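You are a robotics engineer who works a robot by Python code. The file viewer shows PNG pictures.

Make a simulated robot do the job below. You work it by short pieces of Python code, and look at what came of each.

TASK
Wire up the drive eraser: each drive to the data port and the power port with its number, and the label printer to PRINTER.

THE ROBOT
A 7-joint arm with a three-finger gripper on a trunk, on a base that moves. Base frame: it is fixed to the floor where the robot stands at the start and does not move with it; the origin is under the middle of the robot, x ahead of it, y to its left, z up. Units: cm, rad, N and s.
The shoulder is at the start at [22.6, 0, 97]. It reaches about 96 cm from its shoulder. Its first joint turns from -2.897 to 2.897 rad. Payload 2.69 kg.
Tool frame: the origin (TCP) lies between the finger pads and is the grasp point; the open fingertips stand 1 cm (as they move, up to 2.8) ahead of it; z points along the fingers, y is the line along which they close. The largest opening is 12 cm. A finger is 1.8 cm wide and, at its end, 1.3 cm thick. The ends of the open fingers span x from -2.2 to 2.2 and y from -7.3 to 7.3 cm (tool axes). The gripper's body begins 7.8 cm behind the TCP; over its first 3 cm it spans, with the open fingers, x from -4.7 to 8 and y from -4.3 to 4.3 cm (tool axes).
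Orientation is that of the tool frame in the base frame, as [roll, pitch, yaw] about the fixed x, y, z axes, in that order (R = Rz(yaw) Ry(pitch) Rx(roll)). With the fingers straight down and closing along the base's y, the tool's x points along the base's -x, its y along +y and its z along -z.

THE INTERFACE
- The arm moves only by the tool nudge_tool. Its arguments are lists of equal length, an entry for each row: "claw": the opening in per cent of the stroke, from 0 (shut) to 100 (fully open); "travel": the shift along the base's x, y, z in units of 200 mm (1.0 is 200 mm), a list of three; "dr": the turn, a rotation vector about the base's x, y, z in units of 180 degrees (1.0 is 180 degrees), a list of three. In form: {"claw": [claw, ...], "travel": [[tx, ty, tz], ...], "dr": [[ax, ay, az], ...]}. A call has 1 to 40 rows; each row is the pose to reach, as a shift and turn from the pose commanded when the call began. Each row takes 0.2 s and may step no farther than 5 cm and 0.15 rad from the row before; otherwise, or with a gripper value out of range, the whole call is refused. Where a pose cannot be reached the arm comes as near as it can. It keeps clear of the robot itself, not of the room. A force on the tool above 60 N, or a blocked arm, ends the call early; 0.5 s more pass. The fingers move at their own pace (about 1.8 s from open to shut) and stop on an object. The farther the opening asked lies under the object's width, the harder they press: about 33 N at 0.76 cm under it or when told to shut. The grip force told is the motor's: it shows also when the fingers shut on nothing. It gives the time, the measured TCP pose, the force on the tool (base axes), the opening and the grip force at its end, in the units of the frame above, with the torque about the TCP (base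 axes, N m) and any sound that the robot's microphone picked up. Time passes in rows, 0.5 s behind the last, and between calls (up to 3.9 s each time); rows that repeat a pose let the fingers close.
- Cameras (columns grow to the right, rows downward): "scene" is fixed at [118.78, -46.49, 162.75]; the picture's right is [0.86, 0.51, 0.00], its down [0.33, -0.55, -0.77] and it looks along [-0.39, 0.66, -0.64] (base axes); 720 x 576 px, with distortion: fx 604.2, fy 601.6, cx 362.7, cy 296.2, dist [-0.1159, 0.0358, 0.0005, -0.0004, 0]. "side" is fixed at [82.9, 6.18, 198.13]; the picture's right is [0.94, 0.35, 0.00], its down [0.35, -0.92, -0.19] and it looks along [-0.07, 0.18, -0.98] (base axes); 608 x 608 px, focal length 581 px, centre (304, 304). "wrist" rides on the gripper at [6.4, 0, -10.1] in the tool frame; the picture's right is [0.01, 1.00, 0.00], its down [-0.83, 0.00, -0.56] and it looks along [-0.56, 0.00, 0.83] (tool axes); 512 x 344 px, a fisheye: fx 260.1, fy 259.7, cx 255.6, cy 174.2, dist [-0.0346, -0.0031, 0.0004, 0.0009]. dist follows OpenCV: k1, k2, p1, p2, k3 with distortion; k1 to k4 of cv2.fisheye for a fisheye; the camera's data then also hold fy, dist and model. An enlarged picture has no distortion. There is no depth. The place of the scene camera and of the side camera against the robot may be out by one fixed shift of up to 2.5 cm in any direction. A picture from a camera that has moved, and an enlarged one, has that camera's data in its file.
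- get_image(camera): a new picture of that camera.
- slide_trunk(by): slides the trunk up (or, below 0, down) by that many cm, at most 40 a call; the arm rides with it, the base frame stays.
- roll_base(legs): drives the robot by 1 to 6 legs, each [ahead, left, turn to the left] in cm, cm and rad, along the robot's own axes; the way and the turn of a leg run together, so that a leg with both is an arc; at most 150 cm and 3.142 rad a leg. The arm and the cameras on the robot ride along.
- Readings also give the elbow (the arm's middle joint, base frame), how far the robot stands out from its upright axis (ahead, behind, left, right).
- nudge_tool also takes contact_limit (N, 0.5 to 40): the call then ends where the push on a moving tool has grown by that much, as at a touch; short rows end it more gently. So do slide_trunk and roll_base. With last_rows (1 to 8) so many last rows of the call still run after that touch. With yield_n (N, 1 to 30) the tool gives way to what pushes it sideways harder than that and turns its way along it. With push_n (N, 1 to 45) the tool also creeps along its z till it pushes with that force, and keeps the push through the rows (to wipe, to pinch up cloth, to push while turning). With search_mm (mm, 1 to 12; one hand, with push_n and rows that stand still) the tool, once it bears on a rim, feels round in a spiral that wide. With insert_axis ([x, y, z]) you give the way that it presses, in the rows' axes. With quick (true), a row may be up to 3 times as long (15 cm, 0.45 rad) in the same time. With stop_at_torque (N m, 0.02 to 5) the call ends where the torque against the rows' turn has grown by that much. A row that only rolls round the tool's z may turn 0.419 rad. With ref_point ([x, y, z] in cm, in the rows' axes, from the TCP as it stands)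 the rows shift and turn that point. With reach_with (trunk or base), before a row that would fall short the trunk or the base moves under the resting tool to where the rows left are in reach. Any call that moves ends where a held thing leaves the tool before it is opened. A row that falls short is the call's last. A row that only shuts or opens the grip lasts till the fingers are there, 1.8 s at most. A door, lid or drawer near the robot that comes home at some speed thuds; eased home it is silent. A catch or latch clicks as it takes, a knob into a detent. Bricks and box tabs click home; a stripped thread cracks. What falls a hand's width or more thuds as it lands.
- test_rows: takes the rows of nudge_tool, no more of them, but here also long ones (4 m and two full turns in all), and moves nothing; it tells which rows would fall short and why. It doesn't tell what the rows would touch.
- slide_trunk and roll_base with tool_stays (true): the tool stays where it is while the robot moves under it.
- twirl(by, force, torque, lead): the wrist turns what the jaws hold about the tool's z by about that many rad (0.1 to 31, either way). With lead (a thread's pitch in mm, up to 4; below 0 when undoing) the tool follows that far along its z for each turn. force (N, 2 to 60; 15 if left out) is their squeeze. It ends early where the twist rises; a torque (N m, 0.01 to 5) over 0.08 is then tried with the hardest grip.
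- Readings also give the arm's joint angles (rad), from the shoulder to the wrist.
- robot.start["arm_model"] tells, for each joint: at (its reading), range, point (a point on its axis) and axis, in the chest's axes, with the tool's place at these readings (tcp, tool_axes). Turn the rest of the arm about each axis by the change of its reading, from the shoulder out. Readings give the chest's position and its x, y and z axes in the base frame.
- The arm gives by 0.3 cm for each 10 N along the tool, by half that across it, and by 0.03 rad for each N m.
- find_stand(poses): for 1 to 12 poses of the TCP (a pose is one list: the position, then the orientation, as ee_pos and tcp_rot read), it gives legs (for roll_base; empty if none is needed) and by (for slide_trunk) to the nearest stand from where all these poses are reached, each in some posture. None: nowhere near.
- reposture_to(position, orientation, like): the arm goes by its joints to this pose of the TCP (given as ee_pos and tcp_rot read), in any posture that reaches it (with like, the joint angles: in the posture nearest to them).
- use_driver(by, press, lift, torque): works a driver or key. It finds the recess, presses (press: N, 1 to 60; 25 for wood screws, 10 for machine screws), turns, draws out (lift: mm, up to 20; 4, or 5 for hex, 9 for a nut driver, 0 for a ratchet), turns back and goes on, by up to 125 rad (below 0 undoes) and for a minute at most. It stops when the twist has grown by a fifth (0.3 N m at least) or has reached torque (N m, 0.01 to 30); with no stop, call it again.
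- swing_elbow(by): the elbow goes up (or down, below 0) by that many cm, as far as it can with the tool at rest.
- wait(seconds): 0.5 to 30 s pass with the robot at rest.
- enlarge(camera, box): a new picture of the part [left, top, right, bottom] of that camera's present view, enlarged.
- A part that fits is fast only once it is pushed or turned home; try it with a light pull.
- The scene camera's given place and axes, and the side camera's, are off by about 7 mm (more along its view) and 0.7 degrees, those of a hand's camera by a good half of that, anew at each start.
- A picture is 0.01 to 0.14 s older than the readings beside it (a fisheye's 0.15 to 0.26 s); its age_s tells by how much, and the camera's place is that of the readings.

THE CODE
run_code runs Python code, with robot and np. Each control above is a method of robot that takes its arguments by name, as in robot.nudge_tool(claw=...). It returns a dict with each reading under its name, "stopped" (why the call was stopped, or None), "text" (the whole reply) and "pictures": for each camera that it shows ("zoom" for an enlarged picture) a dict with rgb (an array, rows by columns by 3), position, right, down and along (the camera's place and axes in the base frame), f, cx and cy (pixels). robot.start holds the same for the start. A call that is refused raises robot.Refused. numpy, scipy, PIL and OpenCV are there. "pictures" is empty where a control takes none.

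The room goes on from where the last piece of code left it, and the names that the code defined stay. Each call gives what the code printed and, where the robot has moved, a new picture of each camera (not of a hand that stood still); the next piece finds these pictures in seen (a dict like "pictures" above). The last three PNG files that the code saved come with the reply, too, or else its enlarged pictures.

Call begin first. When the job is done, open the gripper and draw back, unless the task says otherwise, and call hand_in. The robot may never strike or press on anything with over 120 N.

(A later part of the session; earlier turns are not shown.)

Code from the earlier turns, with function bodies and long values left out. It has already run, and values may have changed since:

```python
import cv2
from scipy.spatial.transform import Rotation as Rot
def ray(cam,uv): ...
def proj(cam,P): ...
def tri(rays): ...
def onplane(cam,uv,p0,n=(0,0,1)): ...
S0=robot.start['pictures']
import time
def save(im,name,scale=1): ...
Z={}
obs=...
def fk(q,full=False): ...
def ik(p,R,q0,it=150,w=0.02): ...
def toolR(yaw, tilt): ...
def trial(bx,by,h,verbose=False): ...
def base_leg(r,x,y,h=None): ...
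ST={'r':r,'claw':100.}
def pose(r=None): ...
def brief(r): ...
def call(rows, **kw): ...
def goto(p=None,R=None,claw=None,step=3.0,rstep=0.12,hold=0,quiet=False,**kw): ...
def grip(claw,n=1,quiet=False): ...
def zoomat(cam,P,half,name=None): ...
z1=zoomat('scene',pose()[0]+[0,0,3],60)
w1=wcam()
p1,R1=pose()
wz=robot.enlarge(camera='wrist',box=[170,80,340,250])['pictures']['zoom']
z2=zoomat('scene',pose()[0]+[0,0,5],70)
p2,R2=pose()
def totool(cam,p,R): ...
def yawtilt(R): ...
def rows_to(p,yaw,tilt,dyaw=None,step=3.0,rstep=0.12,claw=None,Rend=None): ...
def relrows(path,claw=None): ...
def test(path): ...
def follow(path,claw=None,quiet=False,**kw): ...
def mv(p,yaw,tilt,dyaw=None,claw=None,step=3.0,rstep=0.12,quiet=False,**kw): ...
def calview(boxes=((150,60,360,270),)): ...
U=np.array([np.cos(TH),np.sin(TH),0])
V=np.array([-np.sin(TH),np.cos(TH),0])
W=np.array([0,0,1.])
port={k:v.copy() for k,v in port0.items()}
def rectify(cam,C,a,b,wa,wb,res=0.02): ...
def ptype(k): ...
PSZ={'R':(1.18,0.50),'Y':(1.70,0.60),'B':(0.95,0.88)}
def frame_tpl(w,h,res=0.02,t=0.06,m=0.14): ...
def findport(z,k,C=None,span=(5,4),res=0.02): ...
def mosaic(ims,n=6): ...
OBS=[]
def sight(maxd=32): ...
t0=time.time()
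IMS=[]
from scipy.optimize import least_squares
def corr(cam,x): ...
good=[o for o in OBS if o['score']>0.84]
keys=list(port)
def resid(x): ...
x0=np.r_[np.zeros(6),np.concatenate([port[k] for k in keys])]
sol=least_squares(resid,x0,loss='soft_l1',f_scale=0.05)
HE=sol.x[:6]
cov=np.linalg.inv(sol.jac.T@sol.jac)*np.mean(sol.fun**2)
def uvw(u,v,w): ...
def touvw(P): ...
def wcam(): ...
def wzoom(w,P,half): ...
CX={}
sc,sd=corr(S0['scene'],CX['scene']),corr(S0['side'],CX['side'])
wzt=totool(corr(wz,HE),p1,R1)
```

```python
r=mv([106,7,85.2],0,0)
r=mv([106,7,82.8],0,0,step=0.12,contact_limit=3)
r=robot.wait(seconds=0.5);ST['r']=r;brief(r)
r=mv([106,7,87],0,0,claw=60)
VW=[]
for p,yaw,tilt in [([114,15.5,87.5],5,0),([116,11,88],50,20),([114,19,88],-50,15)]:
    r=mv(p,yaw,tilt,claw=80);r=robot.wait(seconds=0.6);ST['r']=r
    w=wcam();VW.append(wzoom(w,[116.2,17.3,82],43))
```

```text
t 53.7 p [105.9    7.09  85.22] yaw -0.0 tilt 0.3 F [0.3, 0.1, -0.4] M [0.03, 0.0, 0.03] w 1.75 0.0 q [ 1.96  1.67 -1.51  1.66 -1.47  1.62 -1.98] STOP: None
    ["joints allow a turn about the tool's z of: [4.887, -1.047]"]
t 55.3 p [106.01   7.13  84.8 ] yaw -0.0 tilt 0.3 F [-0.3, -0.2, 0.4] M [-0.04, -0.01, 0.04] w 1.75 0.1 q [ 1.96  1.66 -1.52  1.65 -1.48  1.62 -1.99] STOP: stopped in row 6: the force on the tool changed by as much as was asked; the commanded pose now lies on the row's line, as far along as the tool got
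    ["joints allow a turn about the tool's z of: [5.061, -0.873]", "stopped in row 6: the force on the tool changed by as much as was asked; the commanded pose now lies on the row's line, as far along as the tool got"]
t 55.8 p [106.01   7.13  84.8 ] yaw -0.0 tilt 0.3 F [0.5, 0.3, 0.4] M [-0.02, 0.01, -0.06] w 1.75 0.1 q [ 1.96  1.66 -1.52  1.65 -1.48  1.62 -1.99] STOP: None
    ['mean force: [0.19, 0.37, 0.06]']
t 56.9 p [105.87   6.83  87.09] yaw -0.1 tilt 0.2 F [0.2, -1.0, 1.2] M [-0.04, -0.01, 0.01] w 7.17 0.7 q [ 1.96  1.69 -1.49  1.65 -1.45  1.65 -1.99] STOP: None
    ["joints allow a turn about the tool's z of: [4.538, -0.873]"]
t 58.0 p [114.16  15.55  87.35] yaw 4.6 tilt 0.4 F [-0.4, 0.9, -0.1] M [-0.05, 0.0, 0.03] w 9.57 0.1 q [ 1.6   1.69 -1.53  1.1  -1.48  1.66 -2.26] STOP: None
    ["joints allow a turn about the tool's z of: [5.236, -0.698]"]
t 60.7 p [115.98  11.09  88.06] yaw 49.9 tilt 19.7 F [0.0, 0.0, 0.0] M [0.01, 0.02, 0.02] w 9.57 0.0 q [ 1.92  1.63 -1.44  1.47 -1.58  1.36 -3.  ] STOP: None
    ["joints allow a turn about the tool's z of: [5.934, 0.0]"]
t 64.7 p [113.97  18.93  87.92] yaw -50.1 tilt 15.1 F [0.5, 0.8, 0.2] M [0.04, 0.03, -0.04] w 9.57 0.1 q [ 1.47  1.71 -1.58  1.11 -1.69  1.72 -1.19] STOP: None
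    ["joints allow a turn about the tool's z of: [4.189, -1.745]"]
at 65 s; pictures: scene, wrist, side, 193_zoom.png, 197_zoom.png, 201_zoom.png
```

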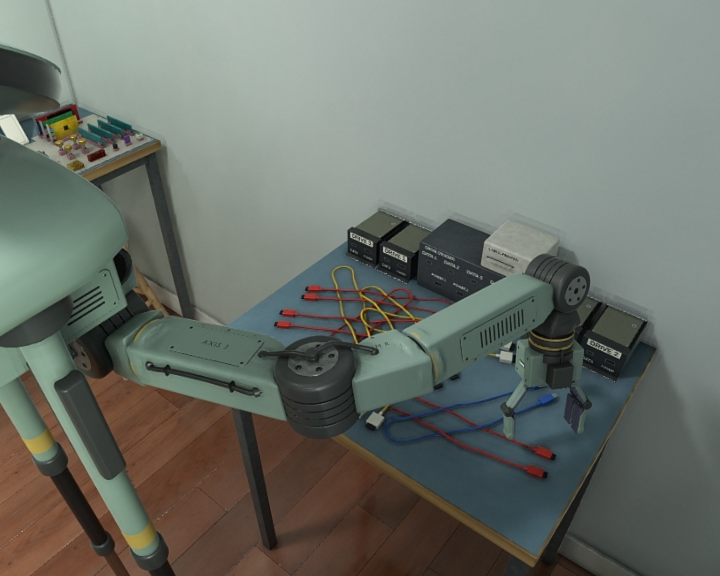

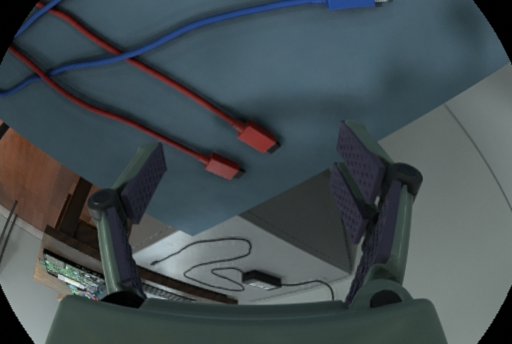

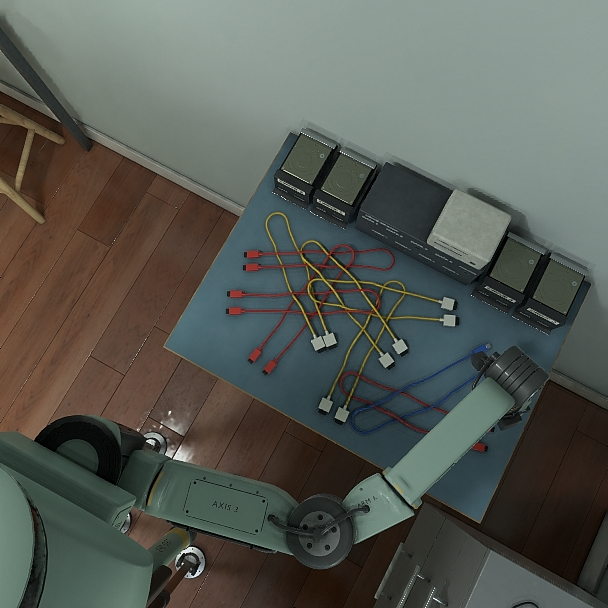

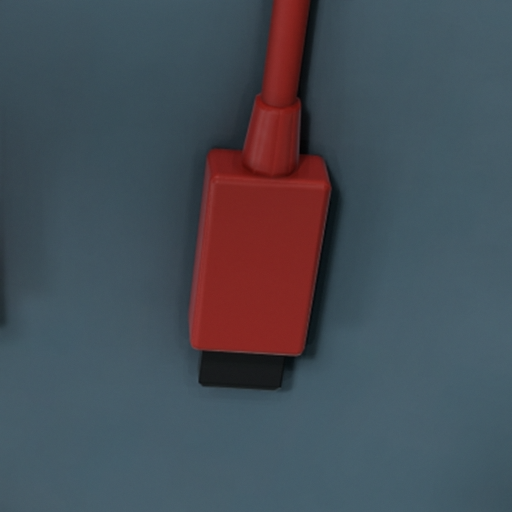

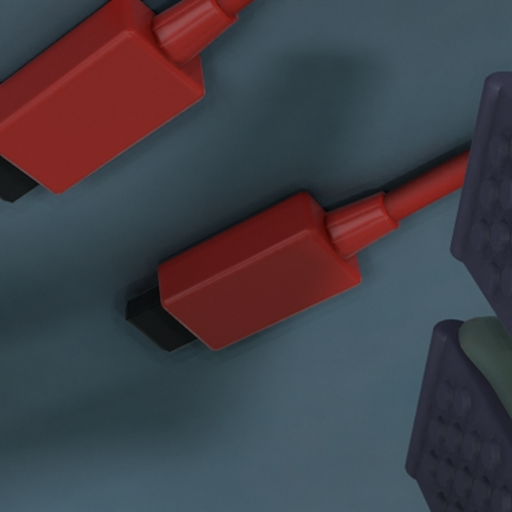

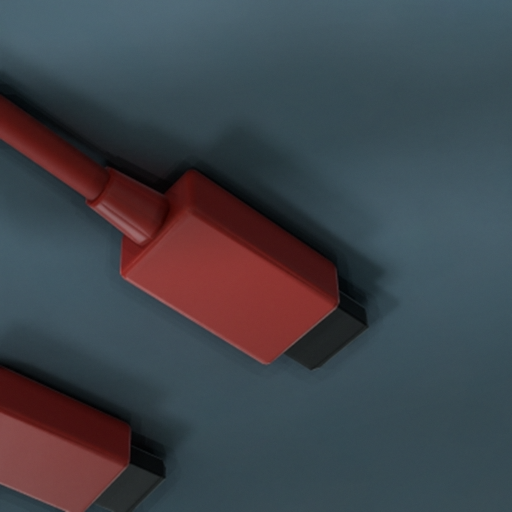

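```python
cor={'rearL top':[(0,(331,187)),(1,(361,283)),(2,(191,208))],'rearR top':[(0,(210,180)),(1,(310,228)),(2,(120,275))],'frontL top':[(0,(304,356)),(1,(215,351)),(2,(340,305))],'frontR top':[(0,(191,350)),(1,(161,303)),(2,(267,366))],
'noseL top':[(0,(281,389)),(1,(169,352)),(2,(368,326))],'noseR top':[(0,(199,386)),(1,(126,318)),(2,(311,369))],
'rearL bot':[(0,(326,156)),(2,(191,167))],'rearR bot':[(0,(209,149)),(1,(306,190))]}
CP={}
for k,o in cor.items():
    P,e=tri([ray(VW[i],uv) for i,uv in o]);CP[k]=P;print(k,P,np.round(e,3))
n=np.linalg.norm
print(n(CP['rearL top']-CP['rearR top']),n(CP['rearL top']-CP['frontL top']),n(CP['noseL top']-CP['noseR top']),n((CP['noseL top']+CP['noseR top']-CP['frontL top']-CP['frontR top'])[:2]/2))
print(onplane(VW[1],(159,263),CP['frontR top'],[0,1,0]),onplane(VW[2],(337,266),CP['frontL top'],[0,1,0]))
```

```text
rearL top [114.756  17.905  82.667] [0.05  0.088 0.082]
rearR top [114.773  16.544  82.634] [0.034 0.077 0.09 ]
frontL top [117.084  17.93   82.657] [0.055 0.074 0.069]
frontR top [117.099  16.56   82.647] [0.036 0.062 0.067]
noseL top [117.745  17.764  82.441] [0.046 0.071 0.067]
noseR top [117.761  16.729  82.434] [0.048 0.089 0.104]
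rearL bot [114.638  17.954  82.033] [0.03 0.03]
rearR bot [114.8    16.599  81.906] [0.043 0.043]
1.3616582665574462 2.328014703923826 1.0353974338510041 0.6614405005432784
[117.139  16.56   81.936] [117.     17.93   81.953]
at 65 s; pictures: none, as the robot has not moved
```

```python
def brief(r):
    p,R=pose(r);y,t=yawtilt(R)
    print('t',r['t'],'p',p,'yaw %.1f tilt %.1f'%(np.degrees(y),np.degrees(t)),'F',r.get('mean force',r['force']),'M',r['moment'],'w',r['gripper_width'],r['finger_force'],'q',np.round(r['joint angles'],2),('STOP: '+r['stopped']) if r['stopped'] else '')
    known=set(robot.start.keys())|{'mean force',"joints allow a turn about the tool's z of"}
    ex=[l for l in r['text'].split('\n') if l.split(':')[0] not in known and l!=r['stopped']]
    if ex:print('   ',ex)
r=mv([106,7,88],0,0,claw=15)
r=mv([106,7,85.2],0,0,step=1)
for i in range(14):
    r=call([(np.array([0,0,-0.1]),np.zeros(3),15)]*3);brief(r)
    if r['mean force'][2]>4:break
w=wcam();tz=wzoom(w,pose()[0]-[0,0,2.3],43)
```

```text
t 67.4 p [106.08   7.14  88.08] yaw 0.1 tilt -0.0 F [-0.7, 0.0, 0.5] M [0.01, 0.0, -0.01] w 1.81 0.1 q [ 1.95  1.65 -1.44  1.63 -1.49  1.7  -1.99] 
t 68.4 p [105.96   6.88  85.16] yaw 0.1 tilt 0.1 F [0.7, 0.5, 0.5] M [0.03, 0.03, 0.0] w 1.81 0.1 q [ 1.96  1.61 -1.48  1.66 -1.52  1.66 -1.98] 
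t 69.1 p [106.06   6.86  84.91] yaw 0.1 tilt 0.1 F [0.11, 0.47, 0.12] M [-0.02, -0.02, 0.01] w 1.81 0.0 q [ 1.96  1.61 -1.48  1.66 -1.53  1.66 -1.99] 
t 69.8 p [106.03   6.9   84.87] yaw 0.1 tilt 0.1 F [-0.09, 0.32, 0.37] M [-0.03, 0.03, 0.01] w 1.81 0.0 q [ 1.96  1.61 -1.48  1.66 -1.53  1.66 -1.99] 
t 70.5 p [106.02   6.9   84.87] yaw 0.1 tilt -0.0 F [-0.37, -0.22, -0.02] M [-0.01, -0.02, -0.02] w 1.81 0.1 q [ 1.96  1.61 -1.48  1.66 -1.53  1.66 -1.99] 
t 71.2 p [105.81   6.97  84.78] yaw 0.1 tilt 0.1 F [-0.17, -0.42, 0.12] M [0.02, -0.01, -0.01] w 1.81 0.0 q [ 1.96  1.61 -1.48  1.66 -1.53  1.66 -1.99] 
t 71.9 p [105.82   6.97  84.77] yaw 0.1 tilt -0.0 F [-0.13, 0.26, 1.78] M [0.03, -0.02, -0.01] w 1.81 0.0 q [ 1.96  1.6  -1.48  1.66 -1.53  1.66 -1.99] 
t 72.6 p [105.82   6.97  84.76] yaw 0.1 tilt -0.0 F [0.4, 0.24, 5.37] M [0.07, 0.02, 0.0] w 1.75 0.2 q [ 1.96  1.6  -1.48  1.66 -1.53  1.66 -1.99]
at 73 s; pictures: scene, wrist, side, 212_zoom.png
```

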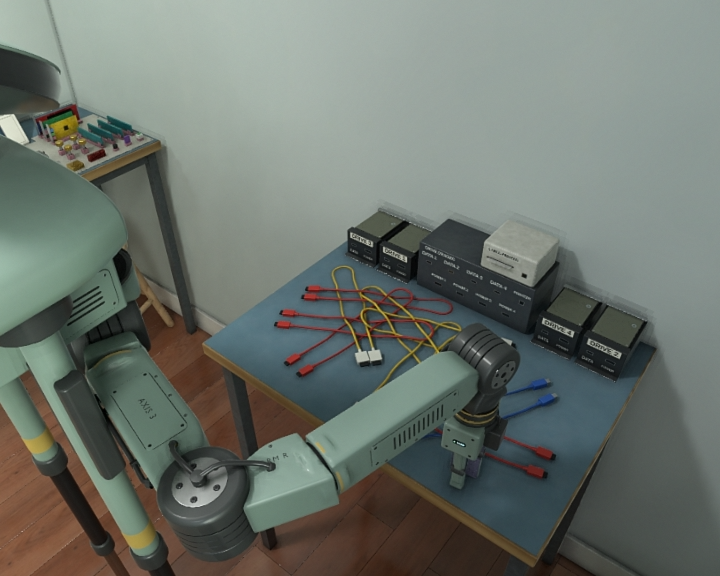

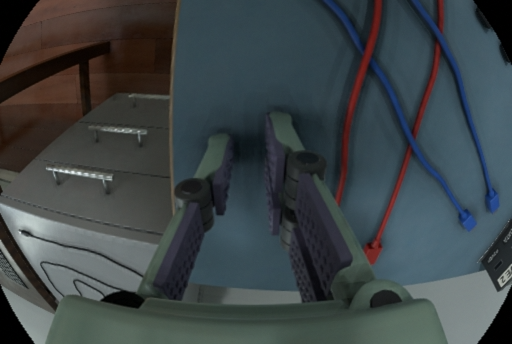

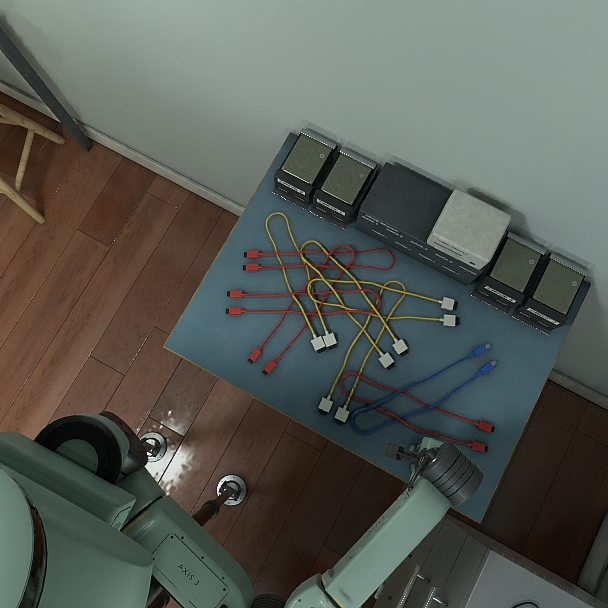

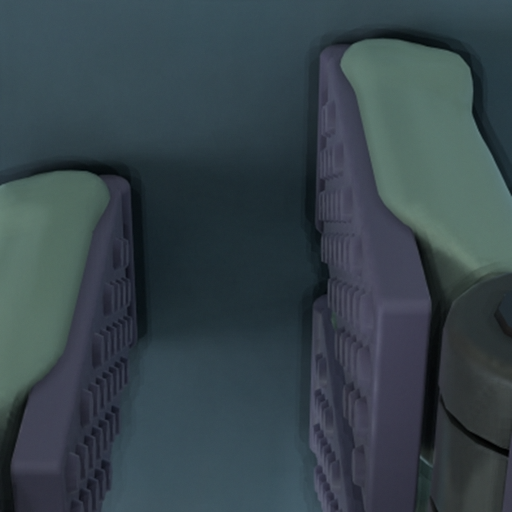

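```python
p_,R_=pose();tzt=totool(tz,p_,R_)
for uv in [(321,46),(318,232),(313,300),(130,177),(136,340)]:print(onplane(tzt,uv,2.8))
r=mv([106,7,90],0,0)
VB=[];VY=[]
for p,yaw,tilt in [([109.5,29,88],45,0),([108,31,89],-10,15),([100.5,33,88.5],15,0),([101,35,90],-45,10),([104,32,90],60,15)]:
    r=mv(p,yaw,tilt,claw=70,quiet=True);r=robot.wait(seconds=0.6);ST['r']=r;brief(r)
    w=wcam()
    if p[0]>105:VB.append(wzoom(w,[111,31.5,82.5],43))
    else:VY.append(wzoom(w,[103.5,35,82.5],43))
save(np.hstack([v['rgb'] for v in VB]),'b.png');save(np.hstack([v['rgb'] for v in VY]),'y.png')
```

```text
[2.019 0.581 2.8  ]
[0.106 0.605 2.8  ]
[-0.67   0.575  2.8  ]
[ 0.696 -1.238  2.8  ]
[-1.152 -1.254  2.8  ]
t 73.4 p [106.16   6.9   89.9 ] yaw 0.1 tilt 0.1 F [-0.4, 0.0, 0.4] M [-0.01, 0.0, 0.0] w 1.76 0.2 q [ 1.95  1.67 -1.42  1.62 -1.46  1.72 -2.  ] 
t 76.1 p [109.42  28.9   87.88] yaw 44.8 tilt -0.3 F [0.1, 0.06, -0.03] M [0.0, 0.02, 0.03] w 8.43 0.0 q [ 1.3   1.67 -1.5   0.93 -1.53  1.69 -2.83] 
t 78.9 p [108.07  31.2   88.99] yaw -10.1 tilt 15.2 F [0.16, -0.08, -0.43] M [0.0, 0.03, 0.04] w 8.43 0.1 q [ 1.32  1.7  -1.54  1.18 -1.73  1.63 -1.66] 
t 80.9 p [100.63  33.07  88.46] yaw 15.2 tilt 0.2 F [0.33, -0.23, 0.01] M [0.0, 0.03, 0.05] w 8.43 0.0 q [ 1.31  1.65 -1.46  1.21 -1.53  1.7  -2.03] 
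t 83.7 p [100.85  34.94  90.05] yaw -45.0 tilt 10.0 F [0.32, 0.05, -0.13] M [-0.01, 0.0, -0.01] w 8.43 0.0 q [ 1.17  1.73 -1.55  1.1  -1.59  1.76 -0.99] 
t 87.8 p [103.9   31.95  89.98] yaw 59.9 tilt 14.8 F [-0.11, -0.01, -0.27] M [-0.02, 0.03, 0.01] w 8.43 0.1 q [ 1.48  1.66 -1.44  1.4  -1.58  1.47 -2.8 ]
at 88 s; pictures: scene, wrist, side, b.png, y.png
```

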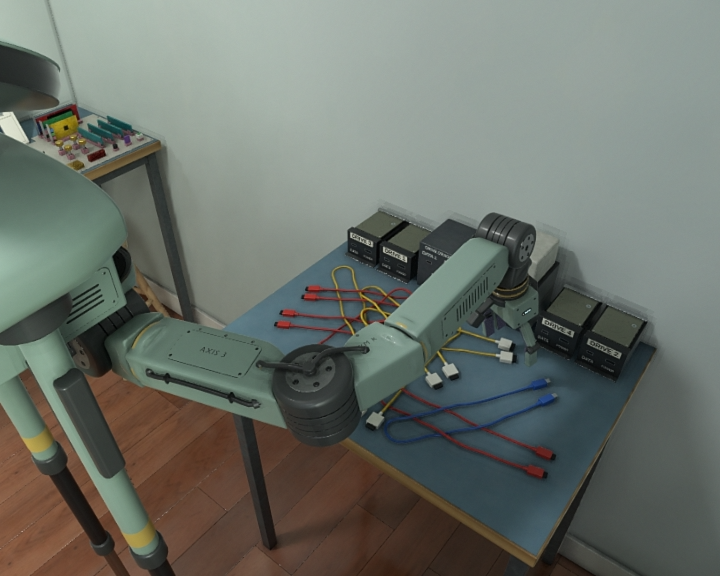

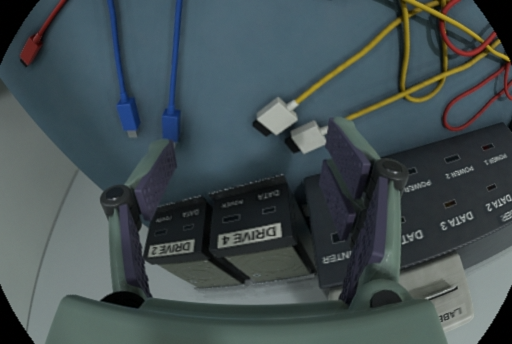

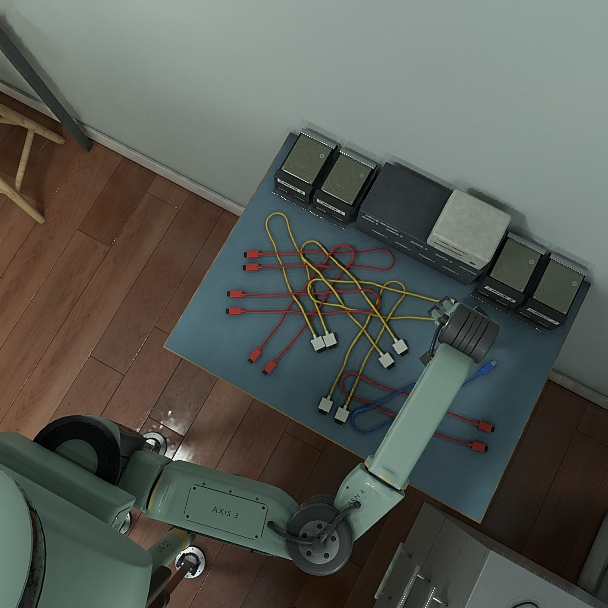

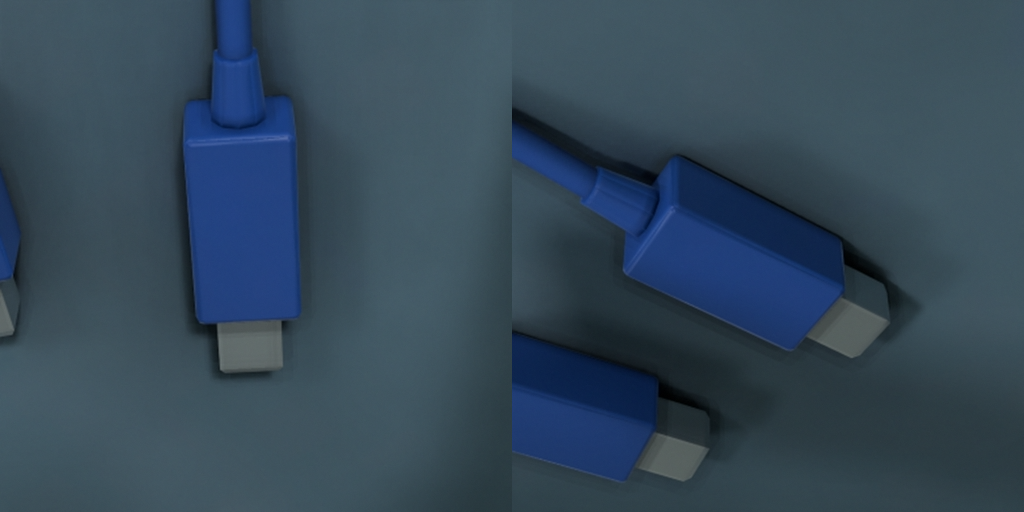

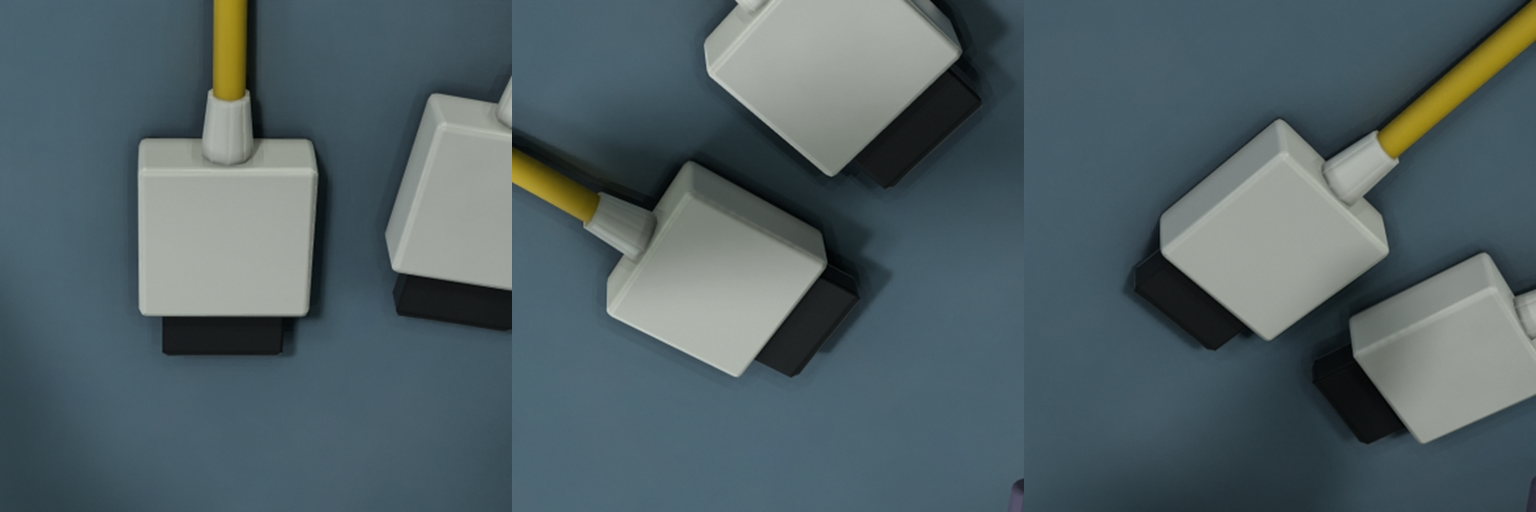

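```python
seenp=set();A=[]
for o in OBS:
    if tuple(o['p']) in seenp:continue
    seenp.add(tuple(o['p']));c=totool(o['cam'],o['p'],o['R']);A.append(np.r_[c['position'],c['right'],c['down'],c['along']])
A=np.array(A);print(A.mean(0),'\n',A.std(0))
cy={'rearL':[(0,(318,175)),(1,(692-512,198)),(2,(1389-1024,252))],'rearR':[(0,(138,176)),(1,(607-512,313)),(2,(1285-1024,153))],'frontL':[(0,(310,317)),(1,(827-512,263)),(2,(1269-1024,341))],'frontR':[(0,(140,316)),(1,(738-512,378)),(2,(1161-1024,251))],
'noseL':[(0,(283,353)),(1,(858-512,299)),(2,(1215-1024,350))],'noseR':[(0,(162,353)),(1,(795-512,376)),(2,(1135-1024,291))],'rearLb':[(0,(312,139)),(1,(692-512,160))],'rearRb':[(0,(140,138)),(2,(1281-1024,118))]}
cb={'rearL':[(0,(297,141)),(1,(676-512,204))],'rearR':[(0,(184,144)),(1,(623-512,272))],'frontL':[(0,(301,319)),(1,(845-512,289))],'frontR':[(0,(196,322)),(1,(793-512,351))],'noseL':[(0,(283,369)),(1,(889-512,322))],'noseR':[(0,(220,372)),(1,(855-512,358))],'rearLb':[(0,(291,97)),(1,(677-512,154))]}
for cc,VV in((cy,VY),(cb,VB)):
    CP={}
    for k,o in cc.items():
        P,e=tri([ray(VV[i],uv) for i,uv in o]);CP[k]=P;print(k,P,np.round(e,3))
    print('w',n(CP['rearL']-CP['rearR']),'l',n(CP['rearL']-CP['frontL']),'nw',n(CP['noseL']-CP['noseR']),'nl',n((CP['noseL']+CP['noseR']-CP['frontL']-CP['frontR'])[:2]/2))
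zb,ze,zd=corr(Z['b'],CX['scene']),corr(Z['e'],CX['side']),corr(Z['d'],CX['side'])
for nm,a,b in [('printer top FL',(293,131),(38,193)),('printer top FR',(513,218),(226,288)),('paper L',(298,209),(45,240)),('paper R',(394,247),(128,281)),('slot L',(302,194),(48,227)),('slot R',(411,239),(142,274)),('eraser top FR',(500,329),(207,325))]:
    P,e=tri([ray(zb,a),ray(ze,b)]);print(nm,touvw(P),e)
print('eraser top FL',touvw(tri([ray(zb,(30,134)),ray(zd,(338,318))])[0]))
zc=corr(Z['c'],CX['scene'])
for nm,a,b in [('d4 top',(135,199),(218,366)),('d4 lip',(88,315),(173,404)),('d2 lip R',(472,494),(436,541))]:
    P,e=tri([ray(zc,a),ray(ze,b)]);print(nm,touvw(P),e)
```

```text
[  6.487  -0.054 -10.141   0.005   1.      0.001  -0.831   0.004  -0.556  -0.556   0.002   0.831] 
 [0.099 0.064 0.106 0.001 0.    0.001 0.001 0.001 0.001 0.001 0.001 0.001]
rearL [101.91   35.244  82.806] [0.015 0.051 0.048]
rearR [102.448  33.179  82.791] [0.067 0.111 0.062]
frontL [103.951  35.835  82.744] [0.027 0.09  0.063]
frontR [104.515  33.721  82.748] [0.037 0.08  0.06 ]
noseL [104.748  35.726  82.572] [0.005 0.055 0.059]
noseR [105.197  34.223  82.534] [0.059 0.086 0.096]
rearLb [101.889  35.263  81.85 ] [0.029 0.029]
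rearRb [102.437  33.153  82.048] [0.056 0.056]
w 2.133999958513458 l 2.1257651977732 nw 1.568676779705104 nl 0.7652637453263781
rearL [109.481  30.548  82.76 ] [0.047 0.047]
rearR [110.454  29.659  82.709] [0.046 0.046]
frontL [111.191  32.427  82.741] [0.054 0.054]
frontR [112.231  31.592  82.628] [0.077 0.077]
noseL [111.977  32.929  82.589] [0.069 0.069]
noseR [112.616  32.41   82.527] [0.064 0.064]
rearLb [109.49   30.52   81.685] [0.07 0.07]
w 1.3193446548939047 l 2.5405965115503193 nw 0.8250229013664373 nl 0.8819865033982395
printer top FL [85.43  56.958 98.882] [0.20984288425079256, 0.20984288425077144]
printer top FR [96.205 56.975 98.922] [0.19758471496277305, 0.19758471496280317]
paper L [86.933 55.915 95.805] [0.040581421577156114, 0.04058142157714215]
paper R [91.783 55.934 95.911] [0.014603171231016208, 0.014603171231036972]
slot L [86.743 56.486 96.235] [0.05638975801747669, 0.05638975801748673]
slot R [92.248 56.528 96.22 ] [0.029430164165977553, 0.02943016416598348]
eraser top FR [96.995 56.833 93.202] [0.07130909759651348, 0.0713090975964874]
eraser top FL [71.853 56.925 92.91 ]
d4 top [99.331 56.834 88.223] [0.024603740358748735, 0.024603740358745435]
d4 lip [99.015 55.707 81.877] [0.035327492362497596, 0.035327492362498776]
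d2 lip R [116.297  55.682  81.91 ] [0.03532448807958254, 0.03532448807957622]
at 88 s; pictures: none, as the robot has not moved
```

```python
Am=A.mean(0)
MR=np.stack([Am[3:6],Am[6:9],Am[9:12]],1);u_,s_,vt=np.linalg.svd(MR);MR=u_@vt
MP=np.array([6.44,-0.03,-10.13])
def cam2tool(c):
    Rc=np.stack([c['right'],c['down'],c['along']],1);u_,s_,vt=np.linalg.svd(Rc);Rc=u_@vt
    R=Rc@MR.T
    return np.array(c['position'])-R@MP,R
def wcam():
    c=robot.get_image(camera='wrist')['pictures']['wrist']
    p,R=cam2tool(c);c=corr(c,HE);c['tp'],c['tR']=p,R
    ST['w']=c
    return c
z1t=totool(corr(z1,CX['scene']),*cam2tool(w1));z2t=totool(corr(z2,CX['scene']),p2,R2)
for nm,a,b in [('block bottom front -y',(312,228),(482,235)),('block top front -y',(322,140),(498,148)),('palm bottom front -y',(218,198),(412,291)),('thumb tip front',(258,441),(318,475))]:
    print(nm,tri([ray(z1t,a),ray(z2t,b)]))
tzt=totool(tz,*cam2tool(corr(tz,-HE)));print(cam2tool(corr(tz,-HE))[0])
for uv in [(321,46),(318,232),(313,300),(130,177),(136,340)]:print(onplane(tzt,uv,2.8),onplane(tzt,uv,2.6))
wzt=totool(corr(wz,HE),*cam2tool(w1))
for uv in [(284,115),(198,178)]:print(onplane(wzt,uv,2.8),onplane(wzt,uv,2.6))
for th in (8,10,12,13,15,17):
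    t=np.radians(th);c_,s_=np.cos(t),np.sin(t)
    f=lambda x,z:(z*s_-x*c_,-z*c_-x*s_)
    low=f(2.2,2.8)[1]
    print(th,'finger front %.2f'%f(-2.2,2.8)[0],'block fwd %.2f z %.2f'%(f(-4.7,-7.8)[0],f(-4.7,-7.8)[1]-low+84.35-0.03),'h thumb %.2f frontfinger %.2f'%(f(-.9,2.8)[1]-low,f(-.4,2.8)[1]-low))
```

```text
block bottom front -y (array([-4.36 , -2.016, -9.221]), [0.3170429315972939, 0.31704293159728403])
block top front -y (array([ -4.311,  -2.021, -12.562]), [0.5392903666334399, 0.5392903666334476])
palm bottom front -y (array([-2.307, -4.412, -8.502]), [0.1977946515253915, 0.19779465152538578])
thumb tip front (array([-0.661, -1.801,  2.881]), [0.15356834964278054, 0.15356834964277227])
[105.953   6.74   84.906]
[2.208 0.806 2.8  ] [2.281 0.796 2.6  ]
[0.316 0.829 2.8  ] [0.418 0.819 2.6  ]
[-0.45   0.799  2.8  ] [-0.337  0.789  2.6  ]
[ 0.901 -0.994  2.8  ] [ 0.993 -0.977  2.6  ]
[-0.925 -1.011  2.8  ] [-0.805 -0.993  2.6  ]
[2.174 0.748 2.8  ] [2.247 0.739 2.6  ]
[ 0.853 -0.953  2.8  ] [ 0.946 -0.936  2.6  ]
8 finger front 2.57 block fwd 3.57 z 95.78 h thumb 0.43 frontfinger 0.36
10 finger front 2.65 block fwd 3.27 z 95.96 h thumb 0.54 frontfinger 0.45
12 finger front 2.73 block fwd 2.98 z 96.12 h thumb 0.64 frontfinger 0.54
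13 finger front 2.77 block fwd 2.82 z 96.20 h thumb 0.70 frontfinger 0.58
15 finger front 2.85 block fwd 2.52 z 96.34 h thumb 0.80 frontfinger 0.67
17 finger front 2.92 block fwd 2.21 z 96.47 h thumb 0.91 frontfinger 0.76
at 88 s; pictures: none, as the robot has not moved
```

```python
MP=np.array([6.44,0.06,-10.13])
def fz(cam,box):
    return corr(robot.enlarge(camera=cam,box=[int(b) for b in box])['pictures']['zoom'],CX[cam])
a=fz('side',[255,215,356,316]);b=fz('side',[320,235,421,336]);c=fz('side',[270,270,371,371])
```

```text
at 88 s; pictures: 236_zoom.png, 237_zoom.png, 238_zoom.png
```

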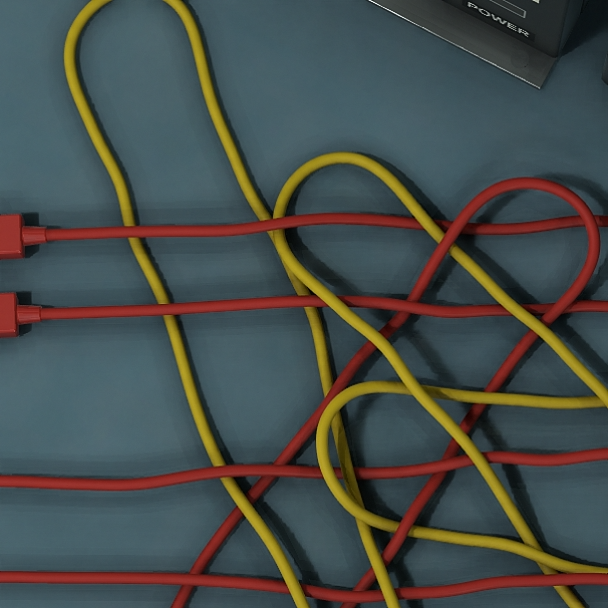

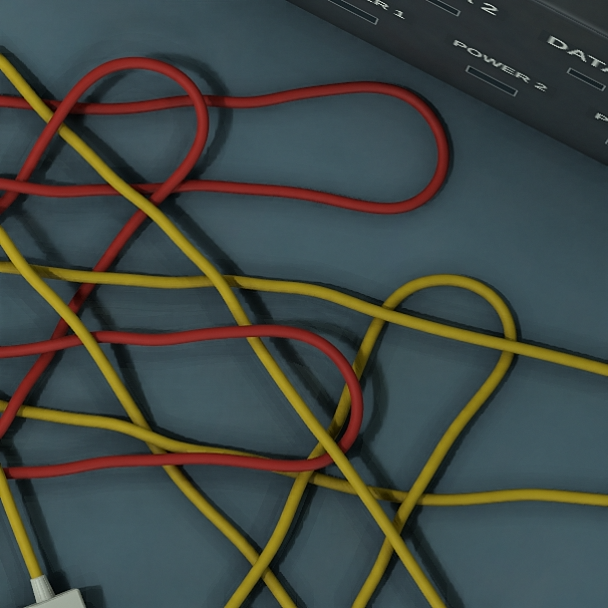

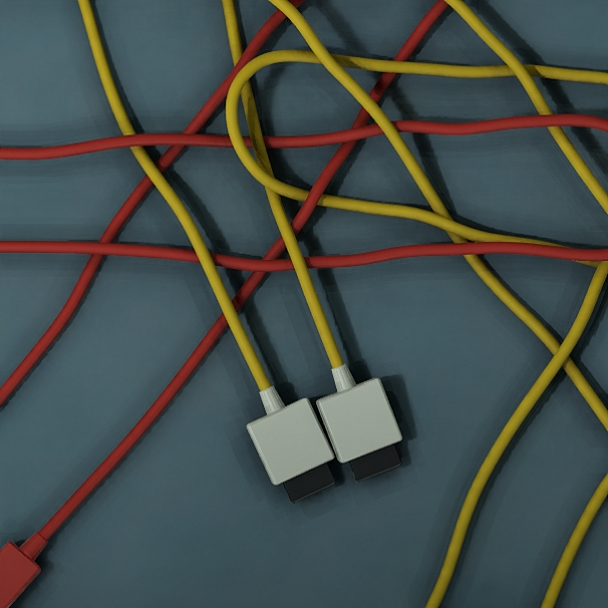

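```python
from scipy.optimize import minimize
from scipy.ndimage import map_coordinates,gaussian_filter
ZT=81.95
DIM={'Y':dict(L=2.2,w=2.2,h=0.9,nl=0.8,nw=1.6,nh=0.5),'R':dict(L=2.4,w=1.45,h=0.8,nl=0.7,nw=1.05,nh=0.4),'B':dict(L=2.6,w=1.35,h=1.1,nl=0.9,nw=0.85,nh=0.78)}
def pin(cam,P):
    Q=np.atleast_2d(P)-np.array(cam['position']);z=Q@cam['along']
    return np.stack([cam['cx']+cam['f']*(Q@cam['right'])/z,cam['cy']+cam['f']*(Q@cam['down'])/z],1)
def plugR(yaw,pitch=0,roll=0):return Rot.from_euler('ZYX',[yaw,-pitch,roll]).as_matrix()   # pitch>0 nose up
def boxpts(a0,a1,w,h):return np.array([[a,b,c] for a in(a0,a1) for b in(-w/2,w/2) for c in(-h/2,h/2)])
EDG=[(0,1),(0,2),(1,3),(2,3),(4,5),(4,6),(5,7),(6,7),(0,4),(1,5),(2,6),(3,7)]
def colmask(rgb,t):
    f=rgb.astype(np.float32);r_,g_,b_=f[...,0],f[...,1],f[...,2];s=r_+g_+b_+1
    if t=='R':m=(r_/s-0.36)/0.1
    elif t=='B':m=(b_/s-0.44)/0.05
    else:
        m=np.minimum(np.minimum((r_/(b_+1)-0.74)/0.12,(1.45-g_/(b_+1))/0.15),(s-170)/50)
        m=np.minimum(m,(1.19-g_/(r_+1))/0.05)
    return np.clip(m,0,1)
def silscore(cam,M,P,R,d,off=2.0):
    pts=pin(cam,P+boxpts(-d['L'],0,d['w'],d['h'])@R.T)
    H=pts[cv2.convexHull(pts.astype(np.float32),returnPoints=False)[:,0]]
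    c=H.mean(0);tot=0;N=0
    A_=H;B_=np.roll(H,-1,0);s=np.linspace(0.12,0.88,14)[None,:,None]
    q=A_[:,None]*(1-s)+B_[:,None]*s
    e=B_-A_;ln=np.linalg.norm(e,axis=1)+1e-9;nn=np.stack([e[:,1],-e[:,0]],1)/ln[:,None]
    nn*=np.sign(np.sum(nn*((A_+B_)/2-c),1))[:,None]
    qi=q-nn[:,None]*off-0.5;qo=q+nn[:,None]*off-0.5
    vi=map_coordinates(M,[qi[...,1],qi[...,0]],order=1,mode='nearest');vo=map_coordinates(M,[qo[...,1],qo[...,0]],order=1,mode='nearest')
    return ((vi-vo).mean(1)*ln).sum()/ln.sum()
def overlay(cam,P,R,d,col=(0,255,0),im=None):
    im=cam['rgb'].copy() if im is None else im
    for bx in(boxpts(-d['L'],0,d['w'],d['h']),boxpts(0,d['nl'],d['nw'],d['nh'])):
        pts=pin(cam,P+bx@R.T)-0.5
        for i,j in EDG:
            if (i%2==1 and j%2==1) or j==i+1:cv2.line(im,tuple(np.round(pts[i]*16).astype(int)),tuple(np.round(pts[j]*16).astype(int)),col,1,cv2.LINE_AA,4)
    return im
def fitflat(cam,t,xy,yaw,rad=0.8,ryaw=16):
    # plug lying flat; xy = guess of body centre. returns front-face centre, yaw, score
    d=DIM[t];M0=colmask(cam['rgb'],t);z=ZT+d['h']/2
    ppc=cam['f']/np.linalg.norm(np.r_[xy[:2],z]-cam['position'])
    def mk(x):
        R=plugR(x[2]);return np.r_[x[:2],z]+R[:,0]*d['L']/2,R
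    M=gaussian_filter(M0,0.1*ppc);best=[]
    for dx in np.arange(-rad,rad+.01,0.2):
        for dy in np.arange(-rad,rad+.01,0.2):
            for dt in np.radians(np.arange(-ryaw,ryaw+1,8)):
                x=np.array([xy[0]+dx,xy[1]+dy,yaw+dt]);best.append((silscore(cam,M,*mk(x),d,0.15*ppc),x))
    x=max(best,key=lambda a:a[0])[1]
    for sg,off in((0.08,0.12),(0.025,0.05)):
        M=gaussian_filter(M0,max(0.6,sg*ppc))
        o=minimize(lambda x:-silscore(cam,M,*mk(x),d,max(1,off*ppc)),x,method='Nelder-Mead',options=dict(initial_simplex=x+np.vstack([np.zeros(3),np.diag([.08,.08,.05])]),xatol=2e-3,fatol=1e-4));x=o.x
    P,R=mk(x);return P,x[2],-o.fun
ims=[]
for t,VV,xy,yw in(('R',VW,(115.9,17.25),0),('Y',VY,(103.2,34.5),0.27),('B',VB,(110.8,31.1),0.83)):
    fits=[fitflat(c,t,xy,yw) for c in VV]
    for f_ in fits:print(t,f_[0],np.degrees(f_[1]),round(f_[2],2))
    Ms=[gaussian_filter(colmask(c['rgb'],t),2) for c in VV]
    def cost(x):
        d=dict(L=x[4],w=x[5],h=x[6]);return -sum(silscore(c,M,x[:3],plugR(x[3]),d,4) for c,M in zip(VV,Ms))
    d=DIM[t];x=np.r_[fits[0][0],fits[0][1],d['L'],d['w'],d['h']]
    for it in range(3):x=minimize(cost,x,method='Nelder-Mead',options=dict(initial_simplex=x+np.vstack([np.zeros(7),np.eye(7)*.04]))).x
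    print(t,x,'bottom',x[2]-x[6]/2,cost(x)/len(VV))
    for c,f_ in zip(VV,fits):ims.append(cv2.resize(overlay(c,f_[0],plugR(f_[1]),DIM[t]),(384,384),interpolation=cv2.INTER_AREA))
save(mosaic(ims,4),'m.png')
```

```text
R [117.058  17.302  82.35 ] 1.9070686386137057 0.64
R [117.165  17.306  82.35 ] 1.4732617907929786 0.48
R [116.975  17.184  82.35 ] -5.210553268519528 0.52
R [117.138  17.276  82.302   0.012   2.47    1.396   0.68 ] bottom 81.96235783300575 -0.6881211545011069
Y [104.236  34.735  82.4  ] 14.857206570329458 0.78
Y [104.136  34.797  82.4  ] 14.644678539477976 0.58
Y [104.317  34.805  82.4  ] 14.8991678460137 0.6
Y [104.231  34.776  82.385   0.267   2.231   2.208   0.712] bottom 82.0291623029581 -0.6038581976600594
B [111.5    31.809  82.5  ] 48.09222391675132 0.7
B [111.564  32.014  82.5  ] 45.872889587605364 0.51
B [111.638  31.963  82.245   0.841   2.654   1.333   0.977] bottom 81.75645802046154 -0.7065355197321144
at 88 s; pictures: m.png
```

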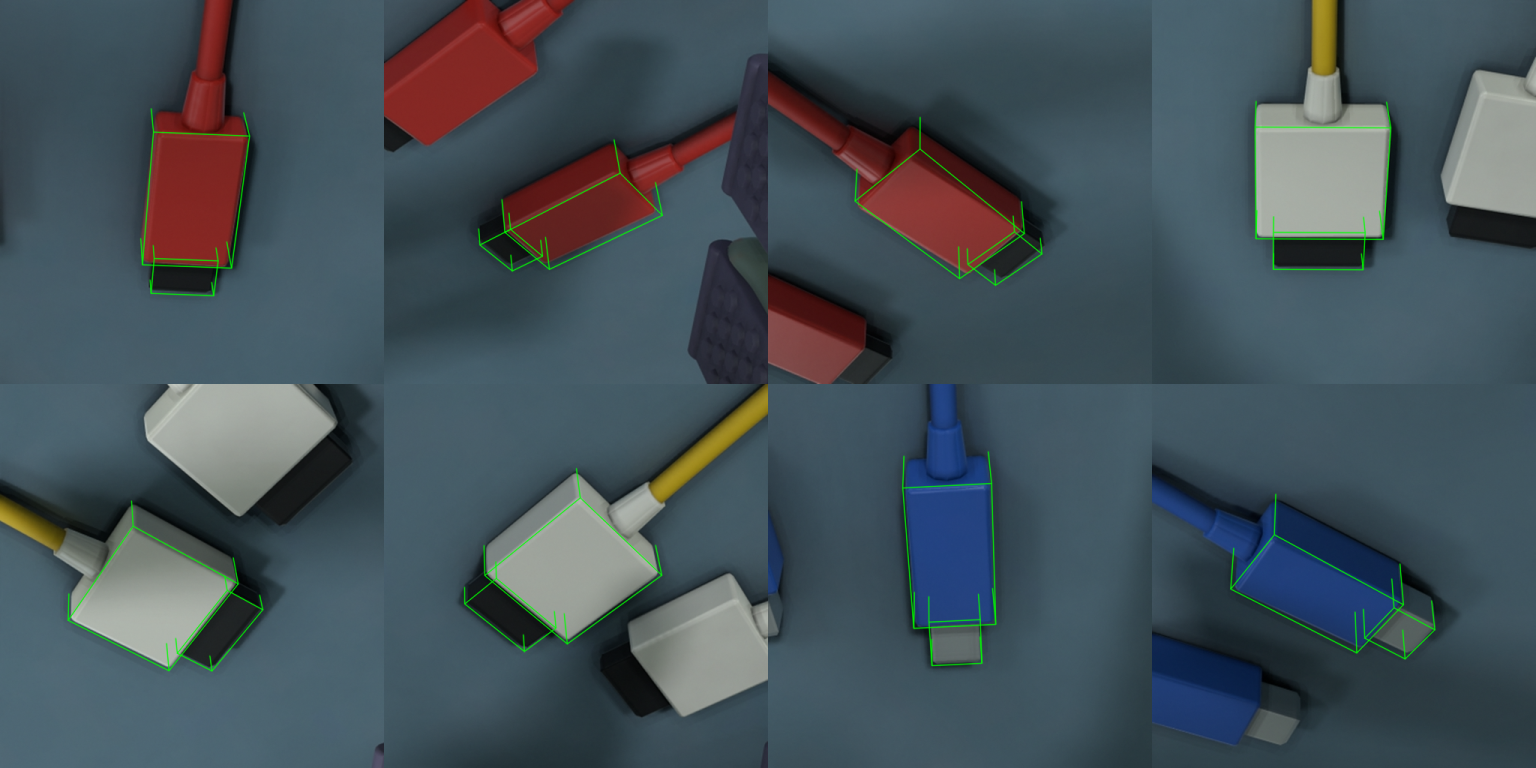

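```python
DIM['R'].update(L=2.45,w=1.4,h=0.72,zc=82.31);DIM['Y'].update(L=2.22,w=2.2,h=0.8,zc=82.38);DIM['B'].update(L=2.62,w=1.33,h=1.0,zc=82.42)
def fitflat(cam,t,xy,yaw,rad=0.8,ryaw=16):
    d=DIM[t];M0=colmask(cam['rgb'],t);z=d['zc']
    ppc=cam['f']/np.linalg.norm(np.r_[xy[:2],z]-cam['position'])
    def mk(x):
        R=plugR(x[2]);return np.r_[x[:2],z]+R[:,0]*d['L']/2,R
    M=gaussian_filter(M0,0.1*ppc);best=[]
    for dx in np.arange(-rad,rad+.01,0.2):
        for dy in np.arange(-rad,rad+.01,0.2):
            for dt in np.radians(np.arange(-ryaw,ryaw+1,8)):
                x=np.array([xy[0]+dx,xy[1]+dy,yaw+dt]);best.append((silscore(cam,M,*mk(x),d,0.15*ppc),x))
    x=max(best,key=lambda a:a[0])[1]
    for sg,off in((0.08,0.12),(0.025,0.05)):
        M=gaussian_filter(M0,max(0.6,sg*ppc))
        o=minimize(lambda x:-silscore(cam,M,*mk(x),d,max(1,off*ppc)),x,method='Nelder-Mead',options=dict(initial_simplex=x+np.vstack([np.zeros(3),np.diag([.08,.08,.05])]),xatol=2e-3,fatol=1e-4));x=o.x
    P,R=mk(x);return P,x[2],-o.fun
ZC=84.88   # camera-derived TCP height at which upright fingertips meet the table
def tpose():
    w=wcam();return w['tp'],w['tR']
def pc(cm):return float(np.clip(cm/12.02*100,0,100))
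def fine(p,R,claw=None,tol=0.07,rtol=0.008,tries=3,step=1.0,verbose=False,**kw):
    for i in range(tries+1):
        p0,R0=tpose();dp=np.array(p)-p0;rv=Rot.from_matrix(R@R0.T).as_rotvec()
        if verbose:print('  err',dp,np.degrees(rv))
        if (np.linalg.norm(dp)<tol and np.linalg.norm(rv)<rtol and (claw is None or claw==ST['claw'])) or i==tries:break
        n_=int(max(1,np.ceil(np.linalg.norm(dp)/step),np.ceil(np.linalg.norm(rv)/0.08)))
        c=ST['claw'] if claw is None else claw
        r=call([(dp*(j+1)/n_,rv*(j+1)/n_,c) for j in range(n_)]+[(dp,rv,c)],**kw)
        if r['stopped']:brief(r);break
    return dp,rv
def shift(d,step=1.0,claw=None,hold=0,quiet=False,**kw):
    d=np.array(d,float);n_=int(max(1,np.ceil(np.linalg.norm(d)/step)));c=ST['claw'] if claw is None else claw
    r=call([(d*(j+1)/n_,np.zeros(3),c) for j in range(n_)]+[(d,np.zeros(3),c)]*hold,**kw)
    if not quiet or r['stopped']:brief(r)
    return r
def hv(yaw):return np.array([np.cos(yaw),np.sin(yaw),0])
def footprint(im,cam,p,R,op,col=(255,0,255)):
    for x0,x1,s in((-2.2,-.4,1),(.4,2.2,1),(-.9,.9,-1)):
        q=np.array([[x0,s*op/2,2.8],[x1,s*op/2,2.8],[x1,s*(op/2+1.3),2.8],[x0,s*(op/2+1.3),2.8]])
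        cv2.polylines(im,[np.round(pin(cam,p+q@R.T)).astype(np.int32)],True,col,1,cv2.LINE_AA)
    return im
r=mv([99.5,33.5,88.5],15,0,claw=60);r=grip(60,2,True)
w=wcam();z=wzoom(w,[101,34.5,82.4],75)
P,yw,s=fitflat(z,'Y',(103.2,34.5),0.26);print(P,np.degrees(yw),s)
pg=P-hv(yw)*(2.2+2.5);pg[2]=ZC+0.1
im=overlay(z,P,plugR(yw),DIM['Y']);footprint(im,z,pg,toolR(yw,0),1.2);save(im,'o.png')
```

```text
t 89.6 p [99.66 33.47 88.54] yaw 15.0 tilt 0.2 F [-0.2, -0.3, 0.0] M [0.01, 0.0, 0.01] w 7.22 0.1 q [ 1.3   1.69 -1.5   1.23 -1.48  1.68 -2.01] 
[104.386  34.876  82.38 ] 14.99177795358768 0.8362455683014279
at 90 s; pictures: scene, wrist, side, o.png
```

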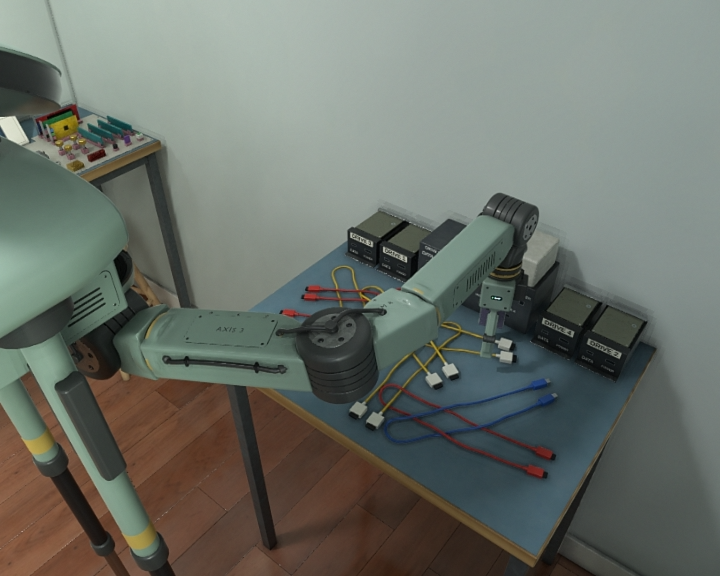

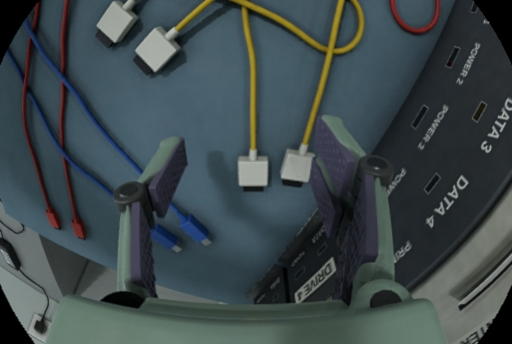

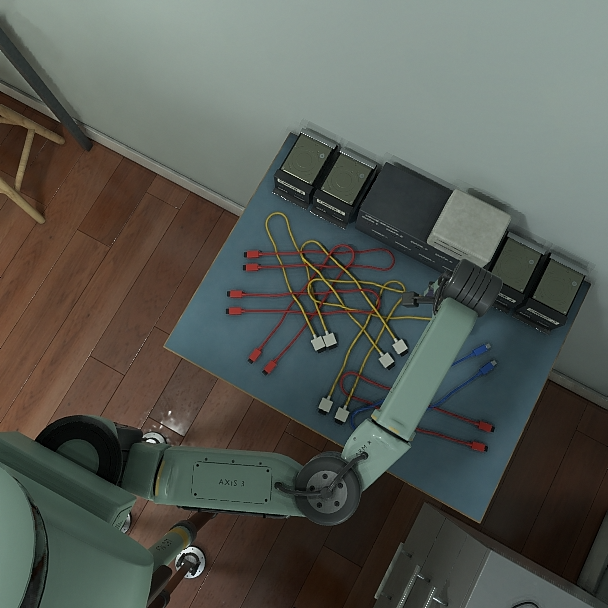

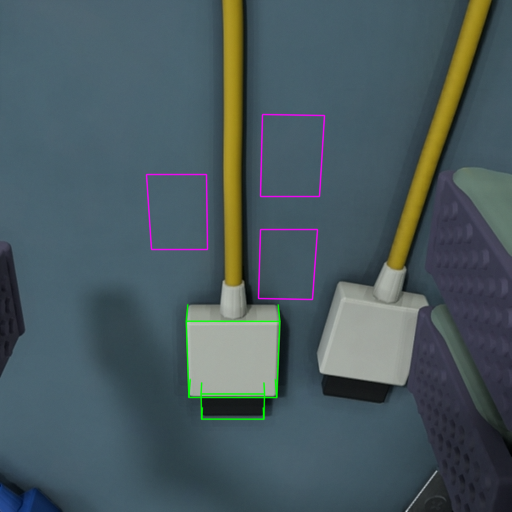

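```python
out=[];cmd=np.zeros(3)
rs=np.random.RandomState(0)
for i in range(10):
    d=rs.uniform(-0.6,0.6,3)-cmd*0.7;cmd=cmd+d
    r=shift(d,hold=2,quiet=True)
    w=wcam();z=wzoom(w,[103.2,34.5,82.4],43)
    P,yw,s=fitflat(z,'Y',(103.2,34.5),0.26,rad=0.2,ryaw=0)
    Rc=np.array(r['chest axes']).T;pf=Rc@fk(r['joint angles'])[0]+r['chest position']
    out.append(np.r_[np.array(r['ee_pos'])-cmd,w['tp']-cmd,pf-cmd,P[:2]])
out=np.array(out);print(out-out.mean(0));print(out.std(0));print(out.mean(0))
```

```text
[[-0.108 -0.058 -0.039  0.066 -0.019  0.02   0.038 -0.051  0.036  0.064  0.034]
 [ 0.159  0.054 -0.097 -0.012 -0.011 -0.159 -0.006 -0.014 -0.084 -0.121 -0.016]
 [-0.016 -0.016 -0.005 -0.066  0.132 -0.048 -0.041  0.032 -0.116 -0.013  0.096]
 [ 0.036  0.02   0.054  0.014 -0.167 -0.074 -0.031 -0.022  0.006  0.036 -0.193]
 [ 0.026 -0.028  0.083  0.145 -0.036  0.094  0.033 -0.007  0.052  0.112 -0.016]
 [-0.005  0.028  0.01   0.088 -0.019  0.06   0.089  0.004  0.022  0.052 -0.084]
 [ 0.082  0.009  0.001 -0.074 -0.008  0.051  0.049 -0.048  0.024 -0.073  0.048]
 [-0.165 -0.113 -0.028  0.012 -0.032  0.077 -0.102  0.024  0.066  0.037  0.031]
 [ 0.024  0.036  0.013 -0.225  0.056  0.    -0.034  0.031  0.014 -0.246  0.036]
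 [-0.033  0.068  0.008  0.054  0.105 -0.022  0.005  0.051 -0.021  0.152  0.063]]
[0.087 0.052 0.047 0.098 0.079 0.074 0.052 0.033 0.055 0.112 0.08 ]
[ 99.58   33.54   88.555  99.663  33.422  88.519  99.622  33.525  88.53  104.294  34.848]
at 98 s; pictures: scene, wrist, side, 267_zoom.png, 270_zoom.png, 273_zoom.png
```

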